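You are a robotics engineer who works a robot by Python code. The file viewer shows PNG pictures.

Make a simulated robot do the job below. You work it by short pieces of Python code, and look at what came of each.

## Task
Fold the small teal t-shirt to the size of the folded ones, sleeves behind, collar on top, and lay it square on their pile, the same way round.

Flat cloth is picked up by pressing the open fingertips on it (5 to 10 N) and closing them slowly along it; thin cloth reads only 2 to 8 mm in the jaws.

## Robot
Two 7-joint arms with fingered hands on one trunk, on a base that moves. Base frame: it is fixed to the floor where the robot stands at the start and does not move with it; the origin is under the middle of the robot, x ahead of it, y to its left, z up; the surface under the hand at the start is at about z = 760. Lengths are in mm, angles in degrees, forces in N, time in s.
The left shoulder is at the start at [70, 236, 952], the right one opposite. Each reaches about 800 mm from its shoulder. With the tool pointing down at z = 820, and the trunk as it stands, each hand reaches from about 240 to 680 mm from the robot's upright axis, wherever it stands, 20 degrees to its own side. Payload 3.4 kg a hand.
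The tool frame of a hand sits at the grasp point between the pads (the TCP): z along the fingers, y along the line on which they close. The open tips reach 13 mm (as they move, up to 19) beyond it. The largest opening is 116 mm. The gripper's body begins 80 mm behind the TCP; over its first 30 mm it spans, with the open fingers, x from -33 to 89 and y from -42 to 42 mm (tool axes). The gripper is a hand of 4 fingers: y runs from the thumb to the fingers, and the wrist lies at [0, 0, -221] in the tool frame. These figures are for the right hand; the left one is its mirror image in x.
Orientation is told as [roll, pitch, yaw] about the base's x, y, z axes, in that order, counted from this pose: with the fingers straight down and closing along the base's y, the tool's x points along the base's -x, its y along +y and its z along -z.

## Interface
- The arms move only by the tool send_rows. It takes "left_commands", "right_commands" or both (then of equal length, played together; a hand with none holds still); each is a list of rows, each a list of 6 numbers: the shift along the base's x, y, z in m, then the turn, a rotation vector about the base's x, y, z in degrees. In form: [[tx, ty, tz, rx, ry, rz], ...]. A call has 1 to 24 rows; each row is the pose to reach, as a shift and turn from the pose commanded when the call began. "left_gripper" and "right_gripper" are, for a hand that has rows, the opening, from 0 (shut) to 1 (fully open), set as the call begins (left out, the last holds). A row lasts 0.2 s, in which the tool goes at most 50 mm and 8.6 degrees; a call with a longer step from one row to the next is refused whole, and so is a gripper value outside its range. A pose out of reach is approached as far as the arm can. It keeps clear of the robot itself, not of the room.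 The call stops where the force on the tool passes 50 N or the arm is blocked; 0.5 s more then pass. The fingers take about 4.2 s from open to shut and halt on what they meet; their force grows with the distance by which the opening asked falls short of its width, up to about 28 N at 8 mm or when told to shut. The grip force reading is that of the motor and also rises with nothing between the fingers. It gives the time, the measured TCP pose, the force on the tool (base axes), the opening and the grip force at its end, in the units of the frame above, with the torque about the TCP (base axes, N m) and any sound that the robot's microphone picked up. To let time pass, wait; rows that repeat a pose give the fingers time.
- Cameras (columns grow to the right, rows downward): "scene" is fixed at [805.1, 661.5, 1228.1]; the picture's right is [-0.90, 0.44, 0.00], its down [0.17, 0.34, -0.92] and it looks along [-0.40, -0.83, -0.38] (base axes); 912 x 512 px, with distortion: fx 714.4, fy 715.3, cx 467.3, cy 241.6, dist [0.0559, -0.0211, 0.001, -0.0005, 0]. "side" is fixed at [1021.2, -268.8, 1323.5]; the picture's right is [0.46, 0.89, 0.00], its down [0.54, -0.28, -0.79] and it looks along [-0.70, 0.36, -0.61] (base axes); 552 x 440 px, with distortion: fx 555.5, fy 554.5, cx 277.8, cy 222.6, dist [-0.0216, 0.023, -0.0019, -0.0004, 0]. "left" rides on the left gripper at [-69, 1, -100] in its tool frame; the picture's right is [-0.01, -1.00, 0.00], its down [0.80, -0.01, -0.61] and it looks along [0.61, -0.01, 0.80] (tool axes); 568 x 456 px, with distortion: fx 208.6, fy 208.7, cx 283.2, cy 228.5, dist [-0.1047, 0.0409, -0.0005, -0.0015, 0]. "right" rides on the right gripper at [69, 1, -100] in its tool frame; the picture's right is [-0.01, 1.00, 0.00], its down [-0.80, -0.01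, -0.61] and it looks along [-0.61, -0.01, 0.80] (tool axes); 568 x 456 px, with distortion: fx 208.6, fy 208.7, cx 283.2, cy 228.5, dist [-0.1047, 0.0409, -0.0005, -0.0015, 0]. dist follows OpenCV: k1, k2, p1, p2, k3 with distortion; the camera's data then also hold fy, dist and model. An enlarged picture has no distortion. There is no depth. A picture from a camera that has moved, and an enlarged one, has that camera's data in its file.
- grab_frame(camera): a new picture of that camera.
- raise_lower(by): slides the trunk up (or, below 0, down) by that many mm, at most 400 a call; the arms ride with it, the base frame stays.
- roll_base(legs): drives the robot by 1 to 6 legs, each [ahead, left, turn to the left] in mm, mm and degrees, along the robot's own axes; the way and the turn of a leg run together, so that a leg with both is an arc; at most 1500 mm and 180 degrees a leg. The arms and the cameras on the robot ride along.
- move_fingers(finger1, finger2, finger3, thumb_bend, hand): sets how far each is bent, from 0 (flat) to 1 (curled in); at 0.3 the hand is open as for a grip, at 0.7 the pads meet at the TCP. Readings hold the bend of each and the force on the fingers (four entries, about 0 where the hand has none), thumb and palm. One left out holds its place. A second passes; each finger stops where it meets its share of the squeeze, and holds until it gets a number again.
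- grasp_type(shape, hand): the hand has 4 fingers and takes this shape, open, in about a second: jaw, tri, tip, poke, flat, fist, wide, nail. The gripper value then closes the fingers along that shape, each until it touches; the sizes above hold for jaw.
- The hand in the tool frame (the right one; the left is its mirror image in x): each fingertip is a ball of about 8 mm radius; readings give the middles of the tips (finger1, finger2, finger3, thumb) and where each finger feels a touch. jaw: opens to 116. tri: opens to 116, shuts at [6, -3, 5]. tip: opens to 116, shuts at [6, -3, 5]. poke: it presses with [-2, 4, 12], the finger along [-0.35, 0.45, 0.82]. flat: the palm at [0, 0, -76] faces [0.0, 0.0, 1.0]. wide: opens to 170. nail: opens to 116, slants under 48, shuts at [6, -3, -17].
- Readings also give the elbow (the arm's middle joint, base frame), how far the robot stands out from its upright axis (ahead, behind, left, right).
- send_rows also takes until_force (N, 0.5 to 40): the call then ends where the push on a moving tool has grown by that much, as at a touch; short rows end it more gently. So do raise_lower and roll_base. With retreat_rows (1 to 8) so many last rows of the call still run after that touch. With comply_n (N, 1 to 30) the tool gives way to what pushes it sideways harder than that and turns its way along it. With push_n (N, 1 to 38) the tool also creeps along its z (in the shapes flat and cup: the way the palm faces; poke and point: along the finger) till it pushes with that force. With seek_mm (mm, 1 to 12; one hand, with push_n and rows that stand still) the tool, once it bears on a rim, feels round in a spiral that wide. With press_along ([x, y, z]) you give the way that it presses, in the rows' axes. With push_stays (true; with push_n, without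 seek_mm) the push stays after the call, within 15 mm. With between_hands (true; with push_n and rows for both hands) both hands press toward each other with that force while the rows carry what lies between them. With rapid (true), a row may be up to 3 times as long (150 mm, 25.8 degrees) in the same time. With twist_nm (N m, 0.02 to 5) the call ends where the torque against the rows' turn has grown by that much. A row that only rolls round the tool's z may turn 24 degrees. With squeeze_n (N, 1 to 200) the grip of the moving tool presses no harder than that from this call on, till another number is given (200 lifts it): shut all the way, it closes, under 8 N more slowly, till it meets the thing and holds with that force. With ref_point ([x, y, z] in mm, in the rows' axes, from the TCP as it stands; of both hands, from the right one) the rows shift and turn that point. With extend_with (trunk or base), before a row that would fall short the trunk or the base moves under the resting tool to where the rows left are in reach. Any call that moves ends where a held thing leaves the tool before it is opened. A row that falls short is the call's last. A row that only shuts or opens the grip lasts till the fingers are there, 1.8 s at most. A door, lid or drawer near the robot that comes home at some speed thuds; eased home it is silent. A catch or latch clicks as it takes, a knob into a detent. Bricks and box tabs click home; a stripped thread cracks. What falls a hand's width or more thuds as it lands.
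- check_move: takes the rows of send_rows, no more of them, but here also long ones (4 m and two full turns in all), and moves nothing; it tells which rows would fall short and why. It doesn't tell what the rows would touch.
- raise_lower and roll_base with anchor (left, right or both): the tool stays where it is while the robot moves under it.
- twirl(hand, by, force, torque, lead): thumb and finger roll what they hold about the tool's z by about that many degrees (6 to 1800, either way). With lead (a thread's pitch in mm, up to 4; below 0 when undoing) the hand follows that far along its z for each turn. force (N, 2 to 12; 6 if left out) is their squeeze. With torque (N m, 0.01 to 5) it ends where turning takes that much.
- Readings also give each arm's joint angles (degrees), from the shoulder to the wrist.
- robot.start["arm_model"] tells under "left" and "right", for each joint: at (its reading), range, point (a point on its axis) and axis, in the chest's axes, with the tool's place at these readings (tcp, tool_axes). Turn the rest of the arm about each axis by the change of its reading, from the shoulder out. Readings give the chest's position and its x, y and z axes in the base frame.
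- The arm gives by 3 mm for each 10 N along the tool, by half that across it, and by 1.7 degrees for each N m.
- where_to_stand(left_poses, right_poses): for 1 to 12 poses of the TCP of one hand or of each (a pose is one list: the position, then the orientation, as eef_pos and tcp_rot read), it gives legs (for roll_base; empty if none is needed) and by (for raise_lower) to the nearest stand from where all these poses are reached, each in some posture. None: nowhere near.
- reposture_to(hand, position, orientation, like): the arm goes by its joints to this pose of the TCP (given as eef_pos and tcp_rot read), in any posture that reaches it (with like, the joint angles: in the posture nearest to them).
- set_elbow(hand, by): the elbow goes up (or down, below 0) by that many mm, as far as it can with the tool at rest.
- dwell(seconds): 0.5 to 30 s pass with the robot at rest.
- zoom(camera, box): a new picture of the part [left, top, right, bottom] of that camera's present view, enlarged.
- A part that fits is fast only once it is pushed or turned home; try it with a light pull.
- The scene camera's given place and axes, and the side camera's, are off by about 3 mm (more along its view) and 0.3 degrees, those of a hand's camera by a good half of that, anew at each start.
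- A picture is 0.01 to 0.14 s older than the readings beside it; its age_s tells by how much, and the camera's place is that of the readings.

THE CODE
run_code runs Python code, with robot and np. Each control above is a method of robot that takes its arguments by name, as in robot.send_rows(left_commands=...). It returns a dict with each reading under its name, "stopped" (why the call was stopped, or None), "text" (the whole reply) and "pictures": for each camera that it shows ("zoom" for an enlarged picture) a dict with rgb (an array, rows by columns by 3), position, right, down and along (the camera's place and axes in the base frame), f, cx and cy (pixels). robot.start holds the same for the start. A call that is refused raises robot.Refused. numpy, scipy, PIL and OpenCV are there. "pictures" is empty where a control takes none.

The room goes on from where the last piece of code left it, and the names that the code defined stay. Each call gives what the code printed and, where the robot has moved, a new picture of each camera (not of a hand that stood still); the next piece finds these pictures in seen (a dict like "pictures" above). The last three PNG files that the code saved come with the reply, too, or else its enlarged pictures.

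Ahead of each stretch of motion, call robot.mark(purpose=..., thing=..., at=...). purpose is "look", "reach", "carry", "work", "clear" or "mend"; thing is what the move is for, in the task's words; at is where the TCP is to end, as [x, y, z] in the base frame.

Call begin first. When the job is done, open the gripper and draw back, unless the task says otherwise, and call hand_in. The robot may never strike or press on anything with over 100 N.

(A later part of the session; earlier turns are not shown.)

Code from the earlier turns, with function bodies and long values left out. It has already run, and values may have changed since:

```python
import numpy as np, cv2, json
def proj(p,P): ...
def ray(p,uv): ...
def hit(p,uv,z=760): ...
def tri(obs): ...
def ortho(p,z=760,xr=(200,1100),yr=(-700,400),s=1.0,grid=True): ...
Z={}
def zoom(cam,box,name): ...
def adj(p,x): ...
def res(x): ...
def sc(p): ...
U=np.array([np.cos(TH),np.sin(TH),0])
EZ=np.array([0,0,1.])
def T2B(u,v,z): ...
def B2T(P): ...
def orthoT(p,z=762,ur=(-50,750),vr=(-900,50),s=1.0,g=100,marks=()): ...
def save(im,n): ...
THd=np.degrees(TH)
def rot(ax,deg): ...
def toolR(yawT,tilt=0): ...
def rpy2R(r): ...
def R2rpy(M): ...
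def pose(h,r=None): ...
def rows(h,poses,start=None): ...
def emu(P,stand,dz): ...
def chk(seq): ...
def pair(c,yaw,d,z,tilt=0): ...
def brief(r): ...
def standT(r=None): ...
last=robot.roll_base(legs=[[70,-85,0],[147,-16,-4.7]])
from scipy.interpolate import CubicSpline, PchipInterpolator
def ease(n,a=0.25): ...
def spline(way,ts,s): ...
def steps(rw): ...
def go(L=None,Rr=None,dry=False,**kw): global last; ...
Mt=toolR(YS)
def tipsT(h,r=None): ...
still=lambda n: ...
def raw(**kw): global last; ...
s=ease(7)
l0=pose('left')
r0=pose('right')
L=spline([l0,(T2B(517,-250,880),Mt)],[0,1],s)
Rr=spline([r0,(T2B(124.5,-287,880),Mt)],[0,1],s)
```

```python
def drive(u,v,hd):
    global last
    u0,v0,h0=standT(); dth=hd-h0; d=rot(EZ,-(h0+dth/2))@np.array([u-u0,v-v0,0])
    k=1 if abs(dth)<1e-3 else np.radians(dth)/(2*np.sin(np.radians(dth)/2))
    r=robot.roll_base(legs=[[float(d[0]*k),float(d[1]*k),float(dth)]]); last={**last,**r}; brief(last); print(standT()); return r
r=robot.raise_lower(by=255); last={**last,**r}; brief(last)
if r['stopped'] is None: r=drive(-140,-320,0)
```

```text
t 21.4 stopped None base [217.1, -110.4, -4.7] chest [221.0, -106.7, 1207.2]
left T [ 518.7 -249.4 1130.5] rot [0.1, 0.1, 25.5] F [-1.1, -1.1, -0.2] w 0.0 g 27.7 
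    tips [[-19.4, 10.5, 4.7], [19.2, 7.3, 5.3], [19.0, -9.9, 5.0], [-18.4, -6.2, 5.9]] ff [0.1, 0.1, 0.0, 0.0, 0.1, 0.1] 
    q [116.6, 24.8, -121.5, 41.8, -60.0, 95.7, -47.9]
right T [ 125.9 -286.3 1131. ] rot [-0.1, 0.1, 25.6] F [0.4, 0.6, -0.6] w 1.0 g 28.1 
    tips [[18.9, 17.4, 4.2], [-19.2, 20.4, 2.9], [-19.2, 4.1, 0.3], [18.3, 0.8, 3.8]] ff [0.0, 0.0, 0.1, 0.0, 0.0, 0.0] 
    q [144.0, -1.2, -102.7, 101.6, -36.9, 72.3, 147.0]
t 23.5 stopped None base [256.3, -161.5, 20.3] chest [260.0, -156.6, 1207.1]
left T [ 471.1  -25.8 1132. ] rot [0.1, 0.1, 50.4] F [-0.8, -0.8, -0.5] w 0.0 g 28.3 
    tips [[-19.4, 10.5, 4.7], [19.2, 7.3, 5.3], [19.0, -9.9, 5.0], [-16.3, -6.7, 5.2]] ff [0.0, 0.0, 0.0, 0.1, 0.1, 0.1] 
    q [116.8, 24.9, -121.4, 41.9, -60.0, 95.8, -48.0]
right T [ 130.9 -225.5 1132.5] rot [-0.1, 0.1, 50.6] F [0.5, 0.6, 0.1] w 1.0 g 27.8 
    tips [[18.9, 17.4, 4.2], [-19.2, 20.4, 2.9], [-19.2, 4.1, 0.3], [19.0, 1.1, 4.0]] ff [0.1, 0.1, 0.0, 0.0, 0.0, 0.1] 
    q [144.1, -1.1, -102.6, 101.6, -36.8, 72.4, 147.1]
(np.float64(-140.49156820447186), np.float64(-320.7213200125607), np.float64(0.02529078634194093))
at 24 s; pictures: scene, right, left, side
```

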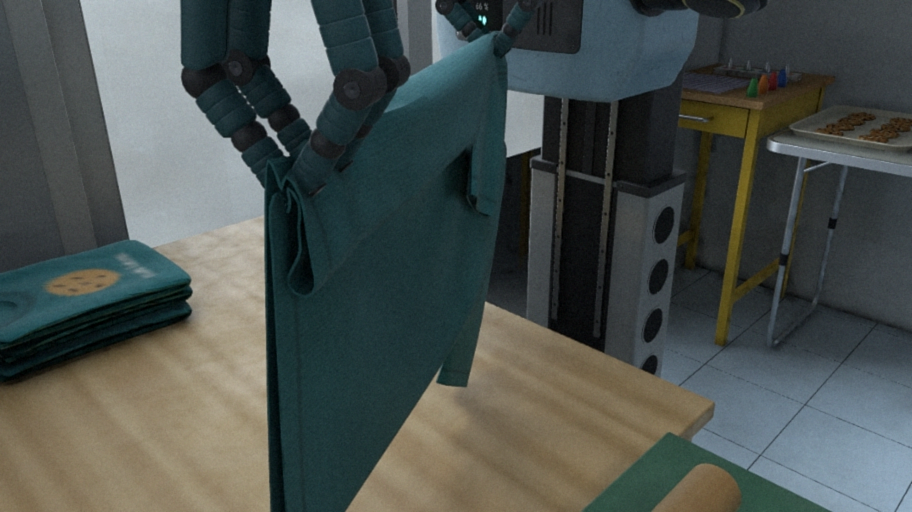

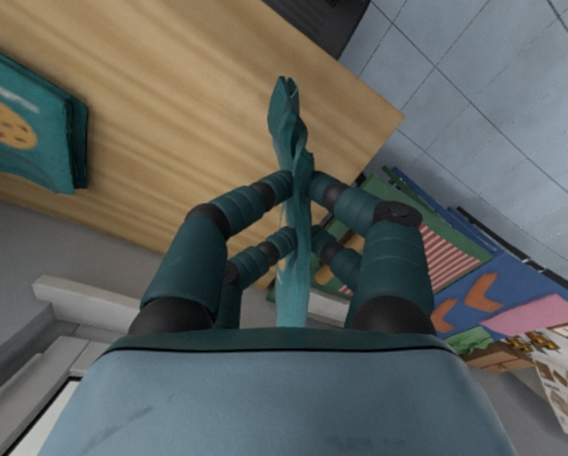

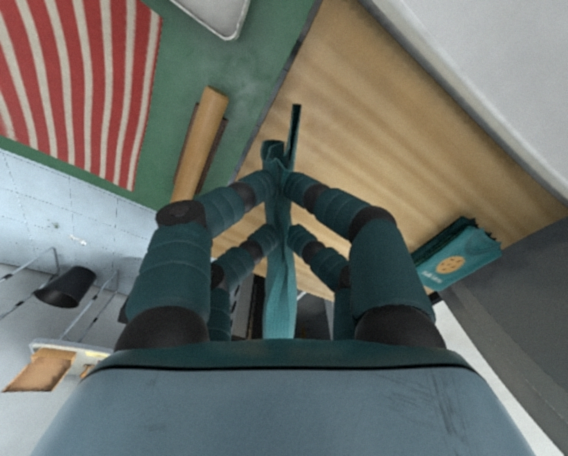

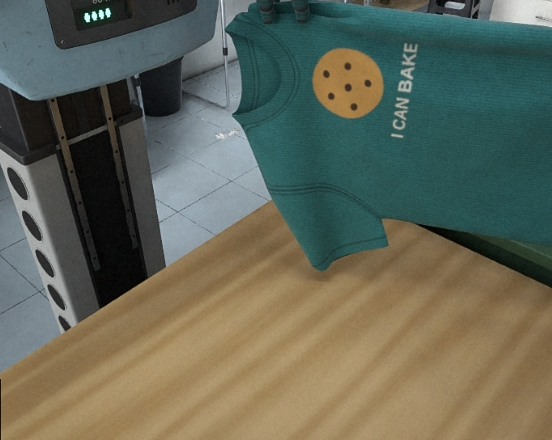

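```python
def cur_pair():
    l=B2T(pose('left')[0]);r=B2T(pose('right')[0]);c=(l+r)/2;d=l-r
    Mz=rot(EZ,-(np.degrees(np.arctan2(d[1],d[0]))+THd))@pose('left')[1][:,2]
    return np.array([c[0],c[1],np.degrees(np.arctan2(d[1],d[0])),np.hypot(d[0],d[1]),c[2],np.degrees(np.arctan2(Mz[1],-Mz[2]))])
def pairpath(keys,ts,s):
    K=PchipInterpolator(ts,np.array(keys,float))(s)
    P=[pair(k[:2],k[2],k[3],k[4],k[5]) for k in K]
    return [p[0] for p in P],[p[1] for p in P]
k0=cur_pair();print(k0);D=k0[3]
L,Rr=pairpath([k0,[470,-225,62,D,1138,-12],[600,-275,90,D,1132,-38]],[0,.52,1],ease(20,.3))
if go(L,Rr,dry=True): go(L,Rr)
```

```text
[ 301.  -125.6   30.4  394.5 1132.2    0.1]
max steps [(np.float64(13.2), np.float64(5.7)), (np.float64(41.9), np.float64(5.7))]
['left hand would fall short: row 5, 6, 7, 8, 9, 10, 11, 12, 13 (row 5: the arm is stretched; short by 11.0 mm and 3.0 degrees; another posture of the arm reaches the last pose; with extend_with the robot looks for a place from which the rows are in reach)', 'left fingertips at the last pose, as now bent (base frame): [[855.0, 339.0, 1122.0], [870.0, 304.0, 1123.0], [882.0, 308.0, 1133.0], [868.0, 341.0, 1132.0]]', 'right fingertips at the last pose, as now bent (base frame): [[999.0, -69.0, 1117.0], [984.0, -34.0, 1117.0], [994.0, -30.0, 1129.0], [1011.0, -64.0, 1128.0]]']
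at 26 s; pictures: scene, side
```

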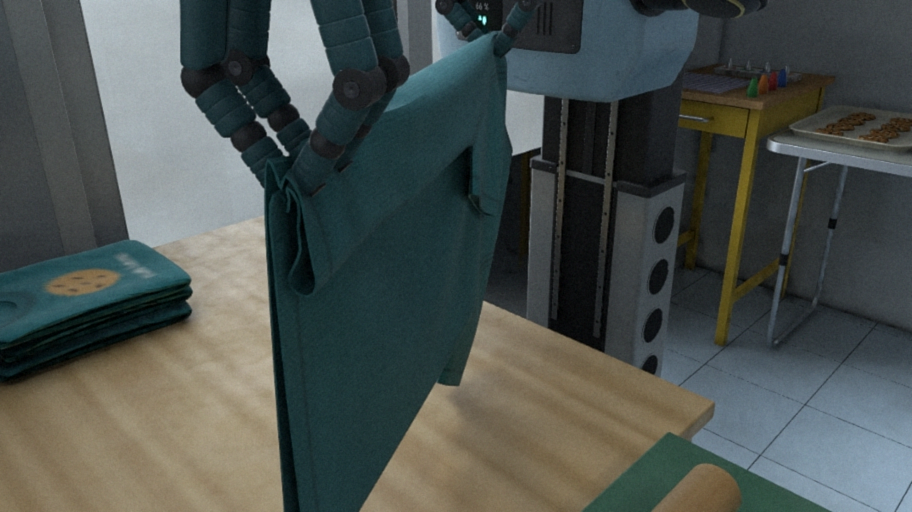

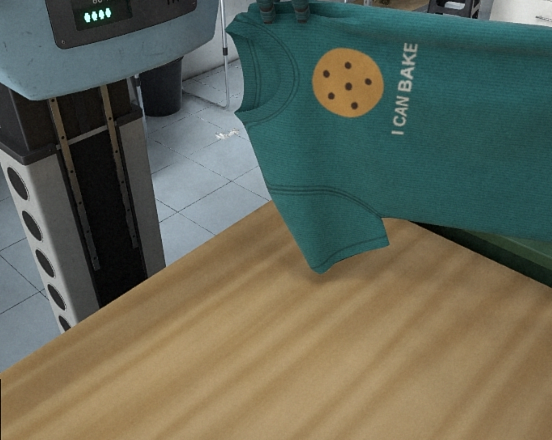

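```python
L,Rr=pairpath([k0,[380,-225,64,D,1136,-10],[595,-275,90,D,1130,-38]],[0,.48,1],ease(22,.3))
if go(L,Rr,dry=True): go(L,Rr)
```

```text
max steps [(np.float64(18.8), np.float64(4.8)), (np.float64(39.9), np.float64(4.8))]
['every row is in reach', 'left fingertips at the last pose, as now bent (base frame): [[850.0, 337.0, 1120.0], [865.0, 302.0, 1121.0], [878.0, 307.0, 1131.0], [864.0, 340.0, 1130.0]]', 'right fingertips at the last pose, as now bent (base frame): [[994.0, -71.0, 1115.0], [979.0, -36.0, 1115.0], [990.0, -32.0, 1127.0], [1007.0, -66.0, 1126.0]]']
max steps [(np.float64(18.8), np.float64(4.8)), (np.float64(39.9), np.float64(4.8))]
t 32.3 stopped None base [256.3, -161.5, 20.2] chest [261.4, -156.8, 1206.3]
left T [ 594.2  -78.  1129.9] rot [-37.8, 0.0, 110.4] F [0.0, -1.8, 0.0] w 0.0 g 27.9 
    tips [[-19.3, 8.6, 4.5], [20.0, 7.2, 4.9], [19.0, -9.9, 5.0], [-15.3, -7.1, 5.0]] ff [0.0, 0.0, 0.1, 0.1, 0.1, 0.0] 
    q [117.9, 26.6, -124.7, 58.4, -75.9, 52.1, 30.0]
right T [ 594.1 -472.8 1129.6] rot [-37.9, -0.2, 110.3] F [-0.9, 0.6, -0.4] w 1.0 g 28.3 
    tips [[18.9, 17.4, 4.2], [-19.2, 20.4, 2.9], [-19.2, 4.1, 0.3], [19.0, 1.1, 4.0]] ff [0.1, 0.0, 0.1, 0.0, 0.0, 0.0] 
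    q [113.4, 17.8, -116.0, 55.4, -84.3, 56.9, 39.3]
at 33 s; pictures: scene, right, left, side
```

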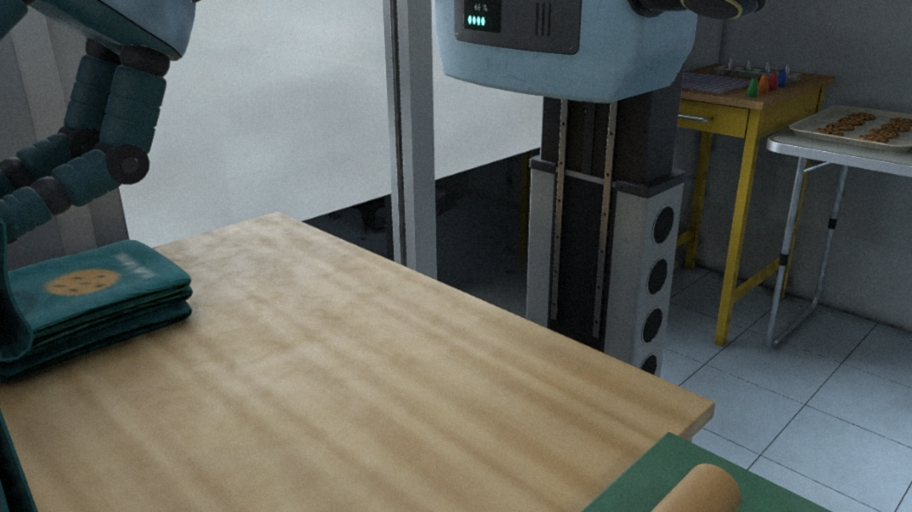

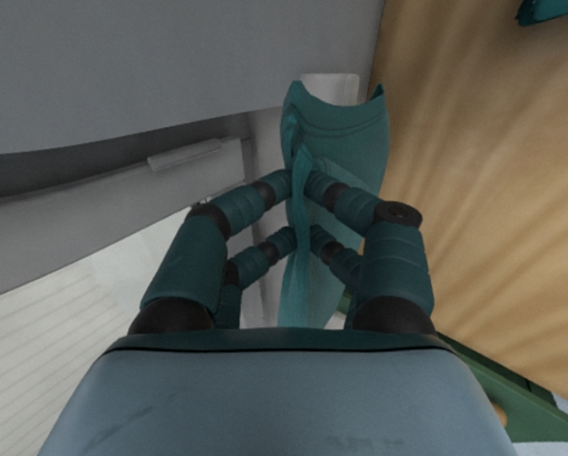

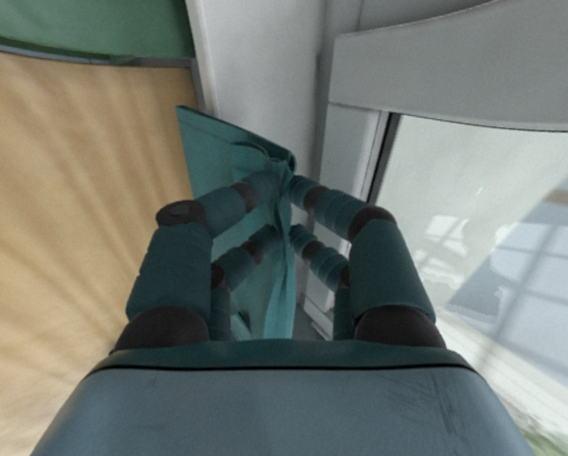

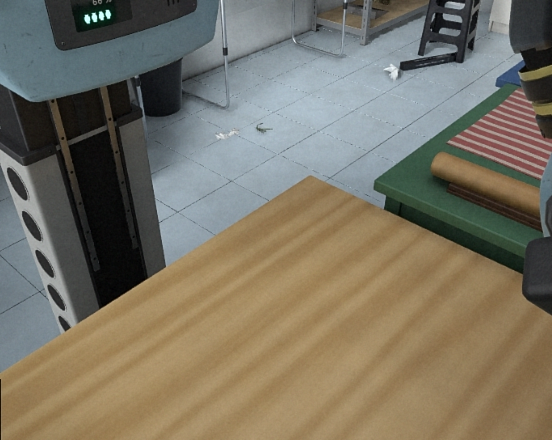

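```python
k0=cur_pair();print(k0)
L,Rr=pairpath([k0,[320,-275,90,D,866,-36],[200,-275,90,D,786,-26]],[0,.72,1],ease(24,.15))
if go(L,Rr,dry=True): go(L,Rr)
```

```text
[ 594.2 -275.4   90.   394.8 1129.8  -37.8]
max steps [(np.float64(26.5), np.float64(2.2)), (np.float64(26.5), np.float64(2.2))]
['left hand would fall short: row 22, 23, 24 (row 22: joint 5 at its end (1 is at the shoulder); short by 20.0 mm and 1.0 degrees; another posture of the arm reaches the last pose; with extend_with the robot looks for a place from which the rows are in reach)', 'left fingertips at the last pose, as now bent (base frame): [[480.0, 200.0, 777.0], [494.0, 165.0, 778.0], [508.0, 170.0, 785.0], [494.0, 202.0, 784.0]]', 'right fingertips at the last pose, as now bent (base frame): [[622.0, -208.0, 775.0], [606.0, -173.0, 775.0], [619.0, -168.0, 783.0], [636.0, -203.0, 782.0]]']
at 37 s; pictures: scene, side
```

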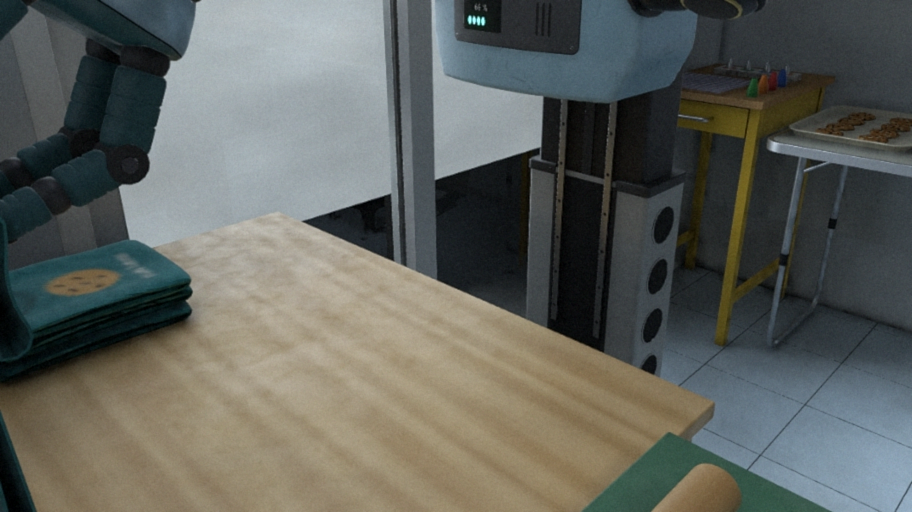

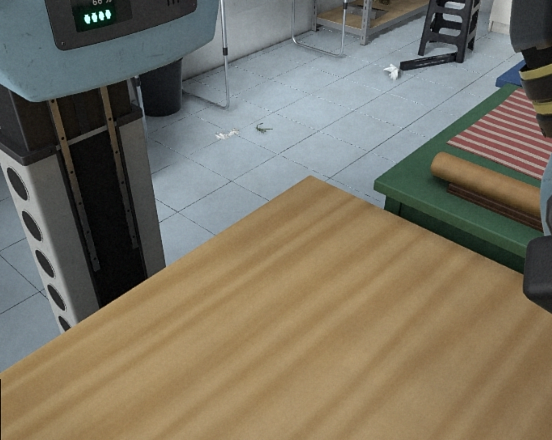

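```python
for tm,te in [(-28,-18),(-22,-12),(-18,-8)]:
    L,Rr=pairpath([k0,[320,-275,90,D,864,tm],[200,-275,90,D,783,te]],[0,.72,1],ease(24,.15))
    print(tm,te,go(L,Rr,dry=True))
```

```text
max steps [(np.float64(26.6), np.float64(1.9)), (np.float64(26.5), np.float64(1.9))]
['every row is in reach', 'left fingertips at the last pose, as now bent (base frame): [[478.0, 200.0, 775.0], [493.0, 165.0, 776.0], [508.0, 170.0, 781.0], [494.0, 202.0, 780.0]]', 'right fingertips at the last pose, as now bent (base frame): [[620.0, -208.0, 774.0], [605.0, -173.0, 774.0], [619.0, -168.0, 781.0], [635.0, -203.0, 779.0]]']
-28 -18 True
max steps [(np.float64(26.6), np.float64(1.8)), (np.float64(26.5), np.float64(1.8))]
['every row is in reach', 'left fingertips at the last pose, as now bent (base frame): [[478.0, 200.0, 776.0], [493.0, 165.0, 776.0], [507.0, 170.0, 780.0], [493.0, 202.0, 779.0]]', 'right fingertips at the last pose, as now bent (base frame): [[619.0, -209.0, 776.0], [604.0, -174.0, 776.0], [619.0, -168.0, 781.0], [635.0, -203.0, 779.0]]']
-22 -12 True
max steps [(np.float64(26.6), np.float64(1.8)), (np.float64(26.5), np.float64(1.8))]
['every row is in reach', 'left fingertips at the last pose, as now bent (base frame): [[477.0, 199.0, 777.0], [492.0, 164.0, 777.0], [507.0, 170.0, 779.0], [493.0, 202.0, 779.0]]', 'right fingertips at the last pose, as now bent (base frame): [[619.0, -209.0, 777.0], [604.0, -174.0, 777.0], [618.0, -169.0, 782.0], [635.0, -203.0, 779.0]]']
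-18 -8 True
at 41 s; pictures: scene, side
```

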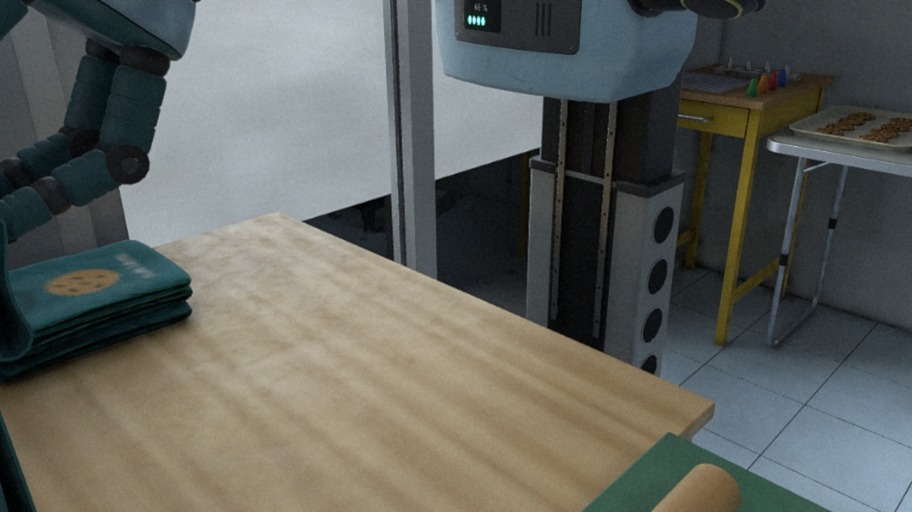

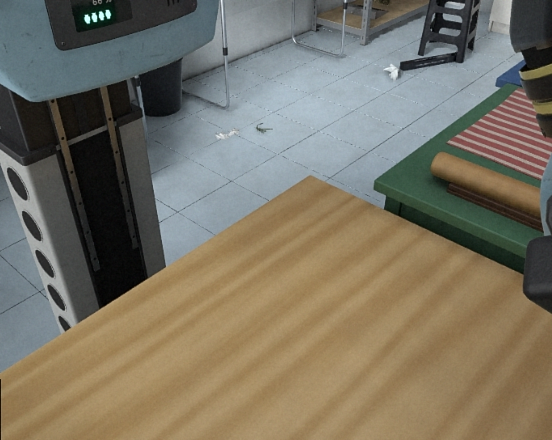

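```python
L,Rr=pairpath([k0,[320,-275,90,D,864,-24],[200,-275,90,D,783,-14]],[0,.72,1],ease(24,.15))
go(L,Rr)
zoom('scene',[150,250,620,512],'a');zoom('side',[100,150,552,440],'b')
```

```text
max steps [(np.float64(26.6), np.float64(1.8)), (np.float64(26.5), np.float64(1.8))]
t 51.2 stopped None base [256.3, -161.5, 20.2] chest [259.2, -157.6, 1207.3]
left T [199.9 -77.5 782.8] rot [-14.1, 0.2, 110.0] F [0.4, -0.9, 1.2] w 0.0 g 27.7 
    tips [[-18.9, 9.6, 4.8], [19.8, 8.2, 4.8], [19.0, -9.9, 5.0], [-15.3, -7.1, 5.0]] ff [0.0, 0.0, 0.1, 0.1, 0.0, 0.0] 
    q [78.0, 67.5, -124.9, 129.8, -143.3, 56.8, 82.3]
right T [ 200.6 -471.9  783.3] rot [-13.9, 0.3, 110.3] F [-0.2, 1.3, 0.5] w 1.2 g 27.7 
    tips [[18.9, 17.4, 4.2], [-19.3, 20.8, 3.6], [-18.8, 4.0, -0.5], [19.1, 2.2, 3.2]] ff [0.1, 0.1, 0.0, 0.1, 0.0, 0.0] 
    q [81.8, 44.4, -127.5, 126.9, -139.9, 63.1, 100.9]
at 51 s; pictures: scene, right, left, side, a.png, b.png
```

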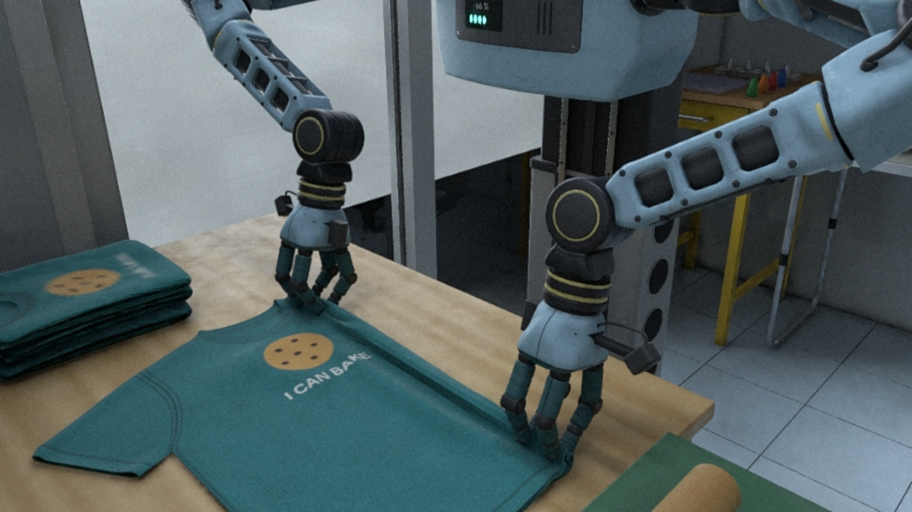

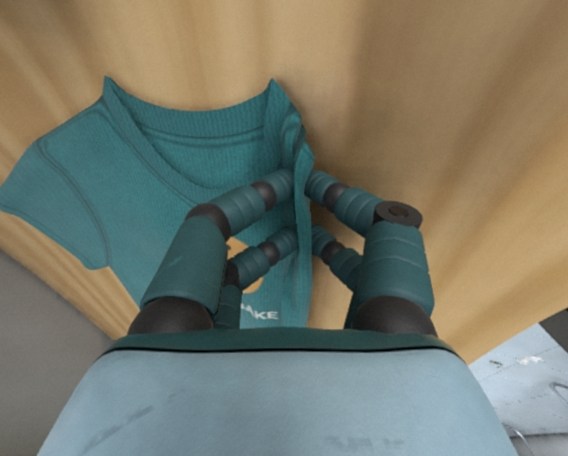

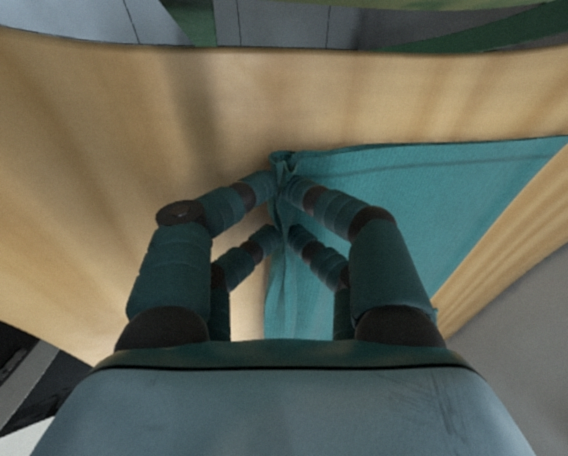

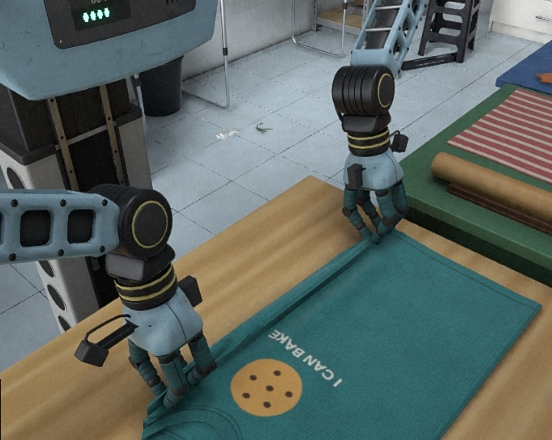

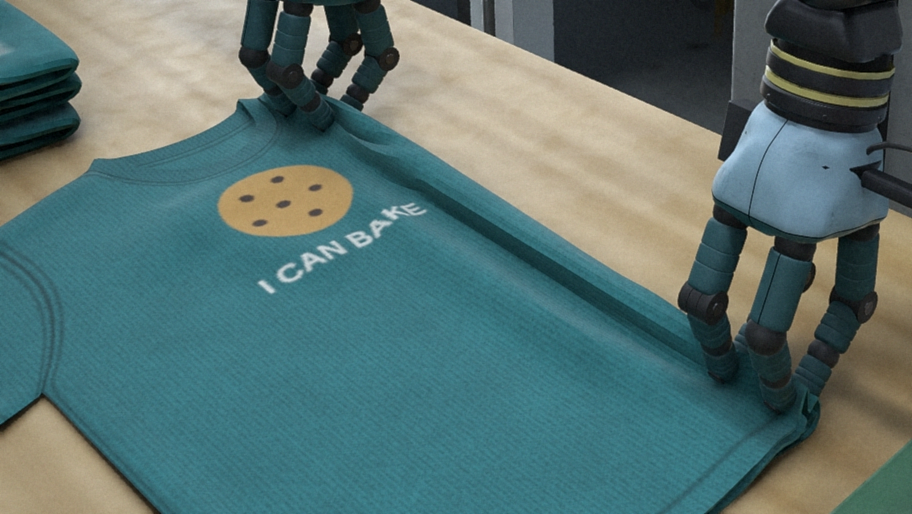

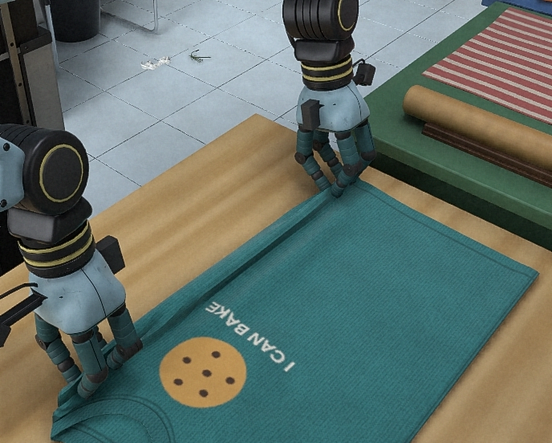

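```python
print('chip',B2T(hit(Z['b'],(202,374),766)),B2T(hit(sc(Z['a']),(284,204),766)))
k0=cur_pair();print(k0)
L,Rr=pairpath([k0,[184,-275,90,D,786,-13],[185,-275,90,D,825,-10],[270,-275,90,D,862,-3],[360,-275,90,D,850,0]],[0,6,10,14.5,19],np.arange(1,20))
if go(L,Rr,dry=True):
    robot.mark(purpose='reach',thing='small teal t-shirt: second fold line',at=[float(v) for v in T2B(360,-472,778)])
    go(L,Rr,left_gripper=0.52,right_gripper=0.52)
S3=dict(seen)
save(orthoT(sc(S3['scene']),765,(130,620),(-600,0),1.8,50),'a');save(orthoT(S3['side'],765,(130,620),(-600,0),1.8,50),'b')
```

```text
chip [ 262.6 -403.3  766. ] [ 264.  -402.5  766. ]
[ 200.2 -274.7   90.1  394.4  783.   -14.1]
max steps [(np.float64(25.8), np.float64(1.8)), (np.float64(25.8), np.float64(1.8))]
['every row is in reach', 'left fingertips at the last pose, as now bent (base frame): [[626.0, 254.0, 845.0], [641.0, 219.0, 845.0], [657.0, 225.0, 845.0], [643.0, 257.0, 845.0]]', 'right fingertips at the last pose, as now bent (base frame): [[768.0, -154.0, 846.0], [752.0, -120.0, 847.0], [768.0, -114.0, 850.0], [783.0, -149.0, 847.0]]']
max steps [(np.float64(25.8), np.float64(1.8)), (np.float64(25.8), np.float64(1.8))]
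t 55.6 stopped None base [256.3, -161.5, 20.2] chest [260.5, -157.1, 1207.2]
left T [360.  -78.3 850.2] rot [0.0, -0.2, 110.4] F [-0.5, 0.0, -0.2] w 60.6 g 0.0 
    tips [[-18.9, 37.7, 5.4], [19.0, 38.6, 4.0], [19.0, -37.7, 5.0], [-18.0, -39.3, 4.0]] ff [0.0, 0.0, 0.1, 0.0, 0.1, 0.0] 
    q [87.2, 47.0, -109.9, 91.1, -92.7, 68.1, 45.1]
right T [ 359.5 -472.3  849.8] rot [-0.1, -0.2, 110.4] F [-0.4, -0.2, 0.6] w 60.1 g 0.0 
    tips [[18.7, 39.8, 3.6], [-18.8, 37.6, 3.4], [-18.8, -37.7, 3.6], [19.1, -38.7, 4.2]] ff [0.1, 0.1, 0.0, 0.0, 0.0, 0.1] 
    q [89.6, 33.7, -113.3, 88.8, -90.0, 66.2, 55.0]
at 56 s; pictures: scene, right, left, side, a.png, b.png
```

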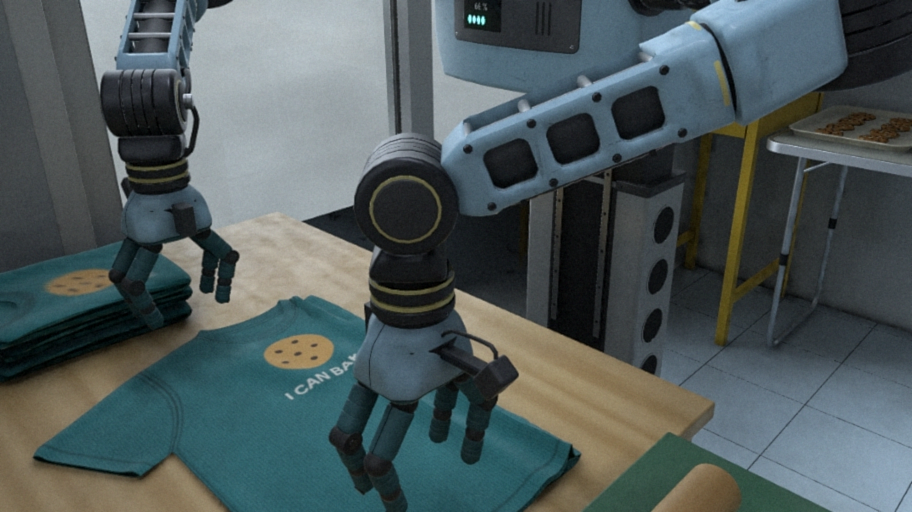

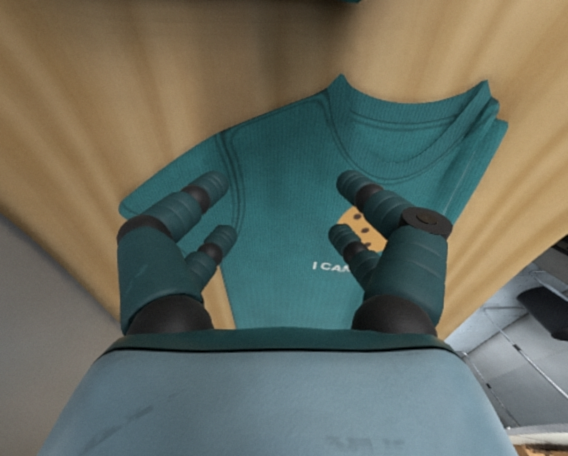

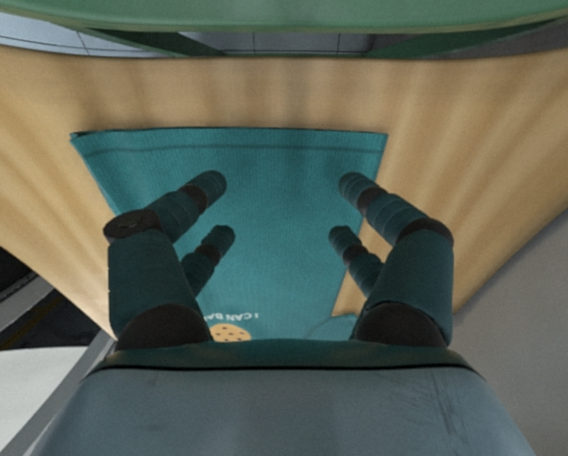

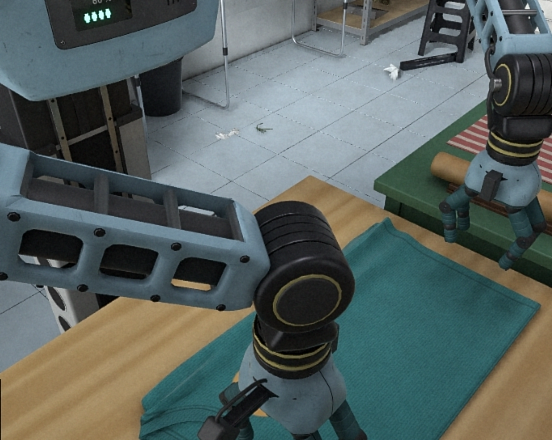

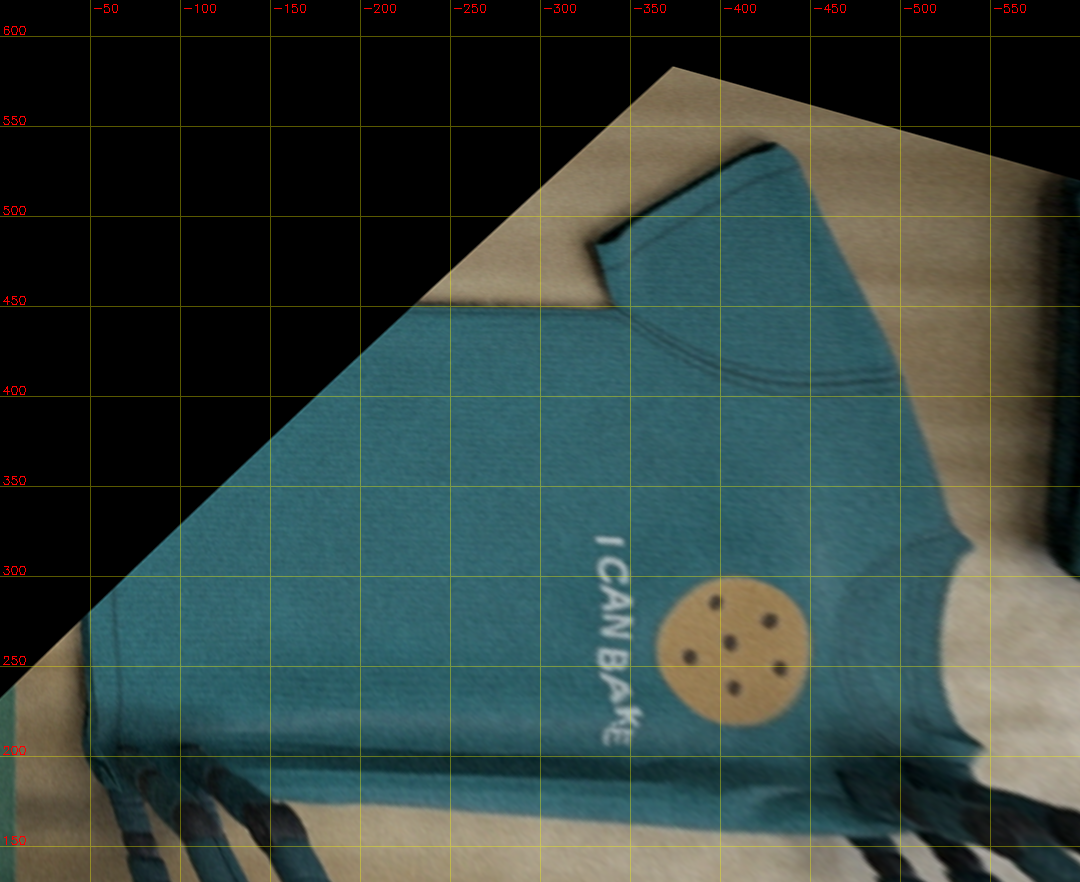

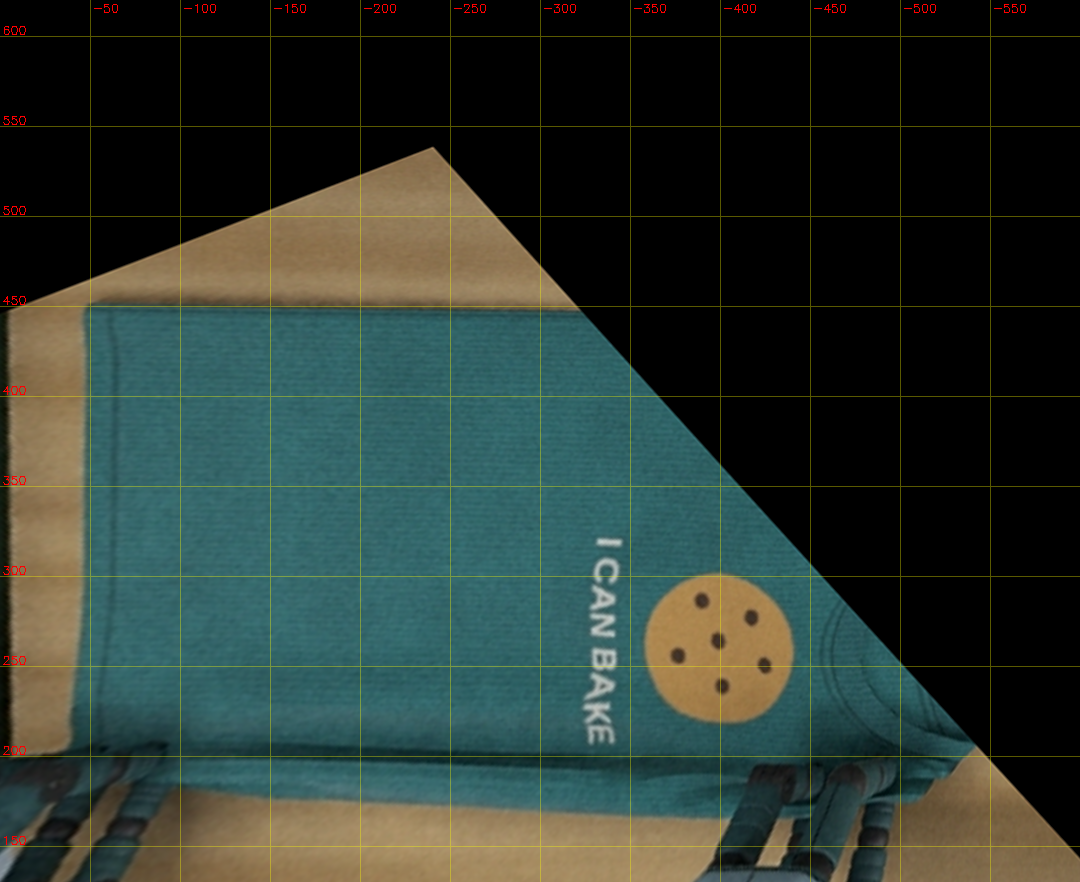

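```python
S3=dict(seen)
save(np.hstack([orthoT(S3['left'],767,(140,480),(-300,0),2.3,20),orthoT(S3['right'],767,(140,480),(-580,-280),2.3,20)]),'a')
save(orthoT(S3['side'],767,(130,480),(-600,0),1.8,50),'b')
zoom('scene',[440,400,620,512],'c')
```

```text
at 56 s; pictures: a.png, b.png, c.png
```

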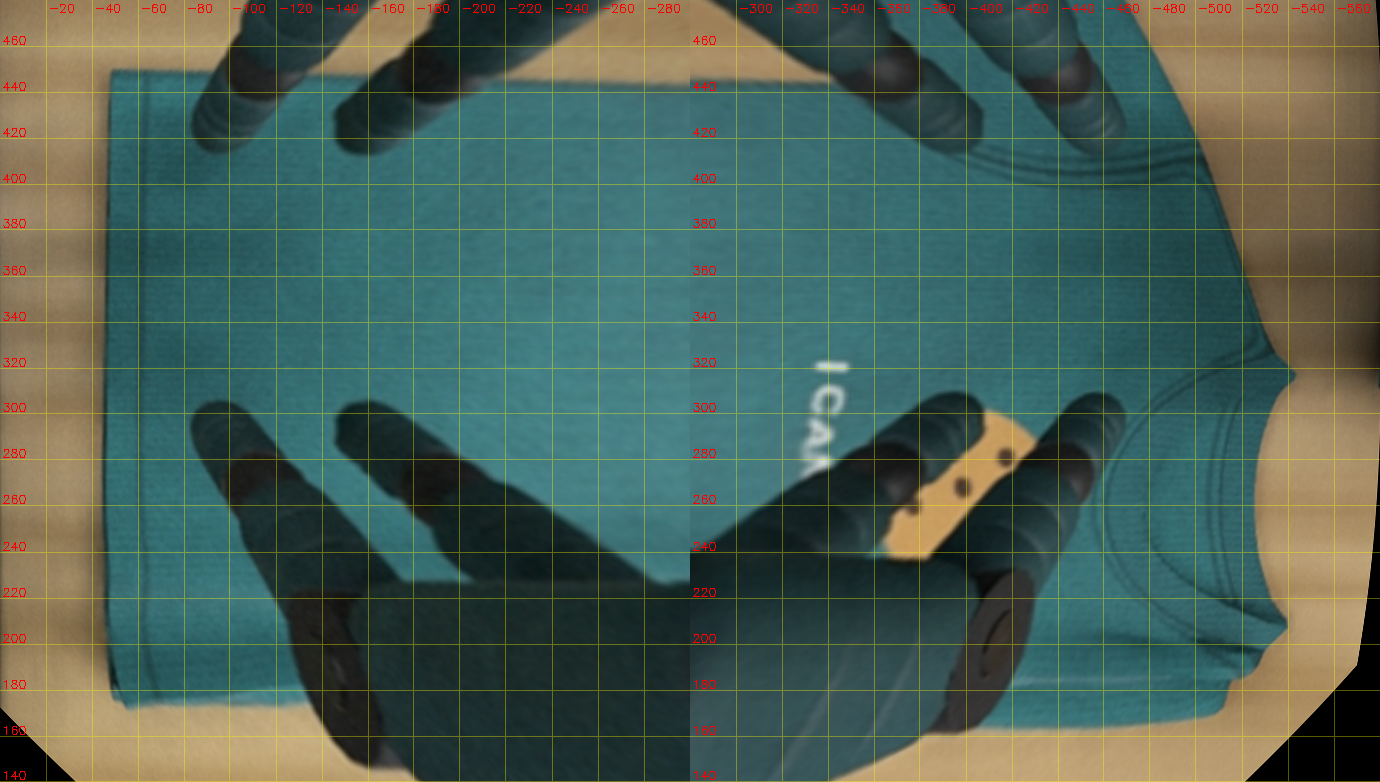

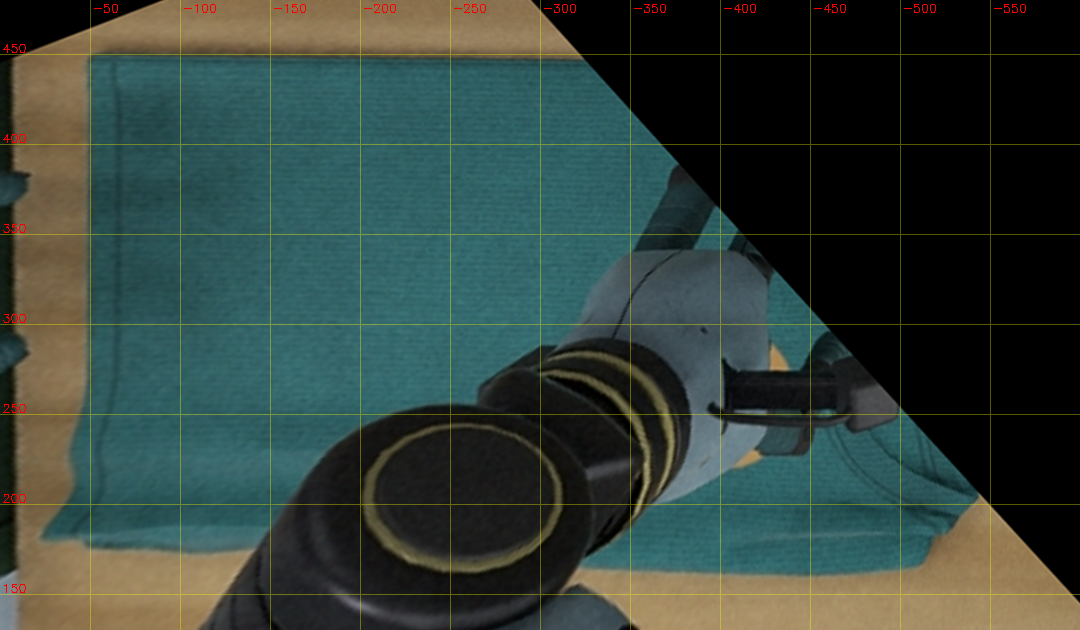

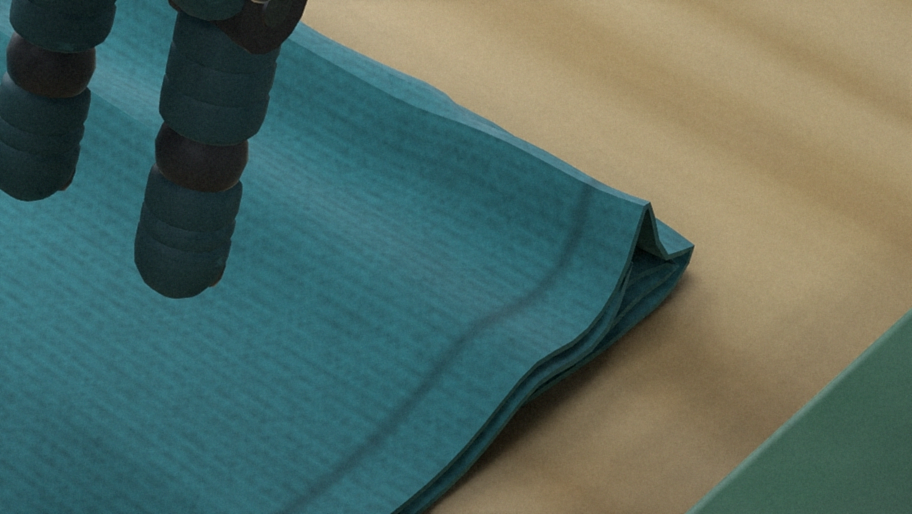

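```python
M90=toolR(90.5)
s=ease(7)
L=spline([pose('left'),(T2B(364,-80,780),M90)],[0,1],s);Rr=spline([pose('right'),(T2B(360,-473,780),M90)],[0,1],s)
go(L,Rr,left_gripper=0.46,right_gripper=0.46)
r=raw(left_commands=still(6),right_commands=still(6),push_n=7)
def slide(d,n,hold):
    return [list(map(float,np.r_[d*min(1,(i+1)/n)/1000,0,0,0])) for i in range(n+hold)]
if all(3<last[h+'_contact_force'][2]<14 for h in('left','right')):
    rw=slide(-U*26,10,2)
    r=raw(left_commands=rw,right_commands=rw,push_n=7,left_gripper=0,right_gripper=0)
    zoom('left',[150,90,420,306],'a');zoom('right',[150,70,420,286],'b')
```

```text
max steps [(np.float64(13.4), np.float64(0.1)), (np.float64(13.3), np.float64(0.1))]
t 57.5 stopped None base [256.3, -161.5, 20.2] chest [260.6, -157.1, 1204.7]
left T [364.4 -79.5 779.8] rot [0.1, -0.1, 110.9] F [0.0, -0.6, 0.0] w 53.0 g 0.0 
    tips [[-19.2, 33.9, 4.1], [18.3, 33.6, 4.4], [20.0, -34.0, 3.7], [-17.4, -34.7, 4.3]] ff [0.0, 0.0, 0.0, 0.0, 0.1, 0.0] 
    q [80.7, 40.9, -113.5, 81.4, -93.4, 59.8, 43.6]
right T [ 360.4 -472.6  780. ] rot [-0.1, -0.1, 110.4] F [-0.2, 0.1, 0.6] w 53.3 g 0.0 
    tips [[19.2, 34.6, 4.4], [-18.8, 34.4, 5.1], [-18.4, -34.3, 4.0], [18.8, -34.0, 5.0]] ff [0.0, 0.0, 0.1, 0.0, 0.0, 0.1] 
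    q [81.5, 29.5, -115.1, 80.5, -93.2, 59.7, 53.4]
t 59.3 stopped None base [256.3, -161.5, 20.2] chest [258.8, -157.9, 1204.8]
left T [364.7 -79.8 775.6] rot [-0.2, -0.1, 110.9] F [0.4, 0.2, 9.9] w 52.6 g 0.1 
    tips [[-19.3, 34.3, 5.2], [19.0, 34.0, 4.7], [18.6, -34.2, 5.4], [-18.4, -34.3, 4.8]] ff [0.1, 0.0, 0.1, 0.1, 0.0, 0.1] 
    q [79.9, 40.4, -113.4, 80.4, -93.6, 59.2, 43.4]
right T [ 360.7 -473.   775.2] rot [-0.1, -0.2, 110.3] F [0.2, 1.0, 6.7] w 53.2 g 0.0 
    tips [[19.2, 34.6, 4.4], [-19.6, 34.7, 5.1], [-19.0, -34.5, 4.1], [18.8, -34.0, 5.0]] ff [0.0, 0.1, 0.0, 0.0, 0.1, 0.0] 
    q [80.7, 28.9, -115.0, 79.0, -93.1, 59.3, 52.7]
t 62.4 stopped None base [256.2, -161.5, 20.2] chest [259.3, -157.8, 1204.7]
left T [338.2 -80.  777. ] rot [-0.1, 0.0, 110.9] F [1.3, -1.0, 5.3] w 0.0 g 28.4 
    tips [[-19.0, 8.4, 5.2], [19.1, 7.6, 5.0], [19.2, -7.8, 6.0], [-18.5, -7.8, 4.1]] ff [0.0, 0.0, 0.0, 0.0, 0.0, 0.1] 
    q [80.8, 44.6, -114.7, 88.6, -96.9, 58.7, 48.1]
right T [ 334.2 -473.1  775.1] rot [-0.2, -0.1, 110.3] F [-0.3, 0.8, 6.0] w 0.8 g 27.8 
    tips [[19.2, 12.5, 3.1], [-18.6, 11.2, 4.0], [-19.1, -5.8, 3.7], [17.2, -2.8, 4.2]] ff [0.1, 0.0, 0.0, 0.0, 0.0, 0.1] 
    q [81.7, 32.2, -116.5, 87.1, -96.7, 58.7, 58.5]
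at 62 s; pictures: scene, right, left, side, a.png, b.png
```

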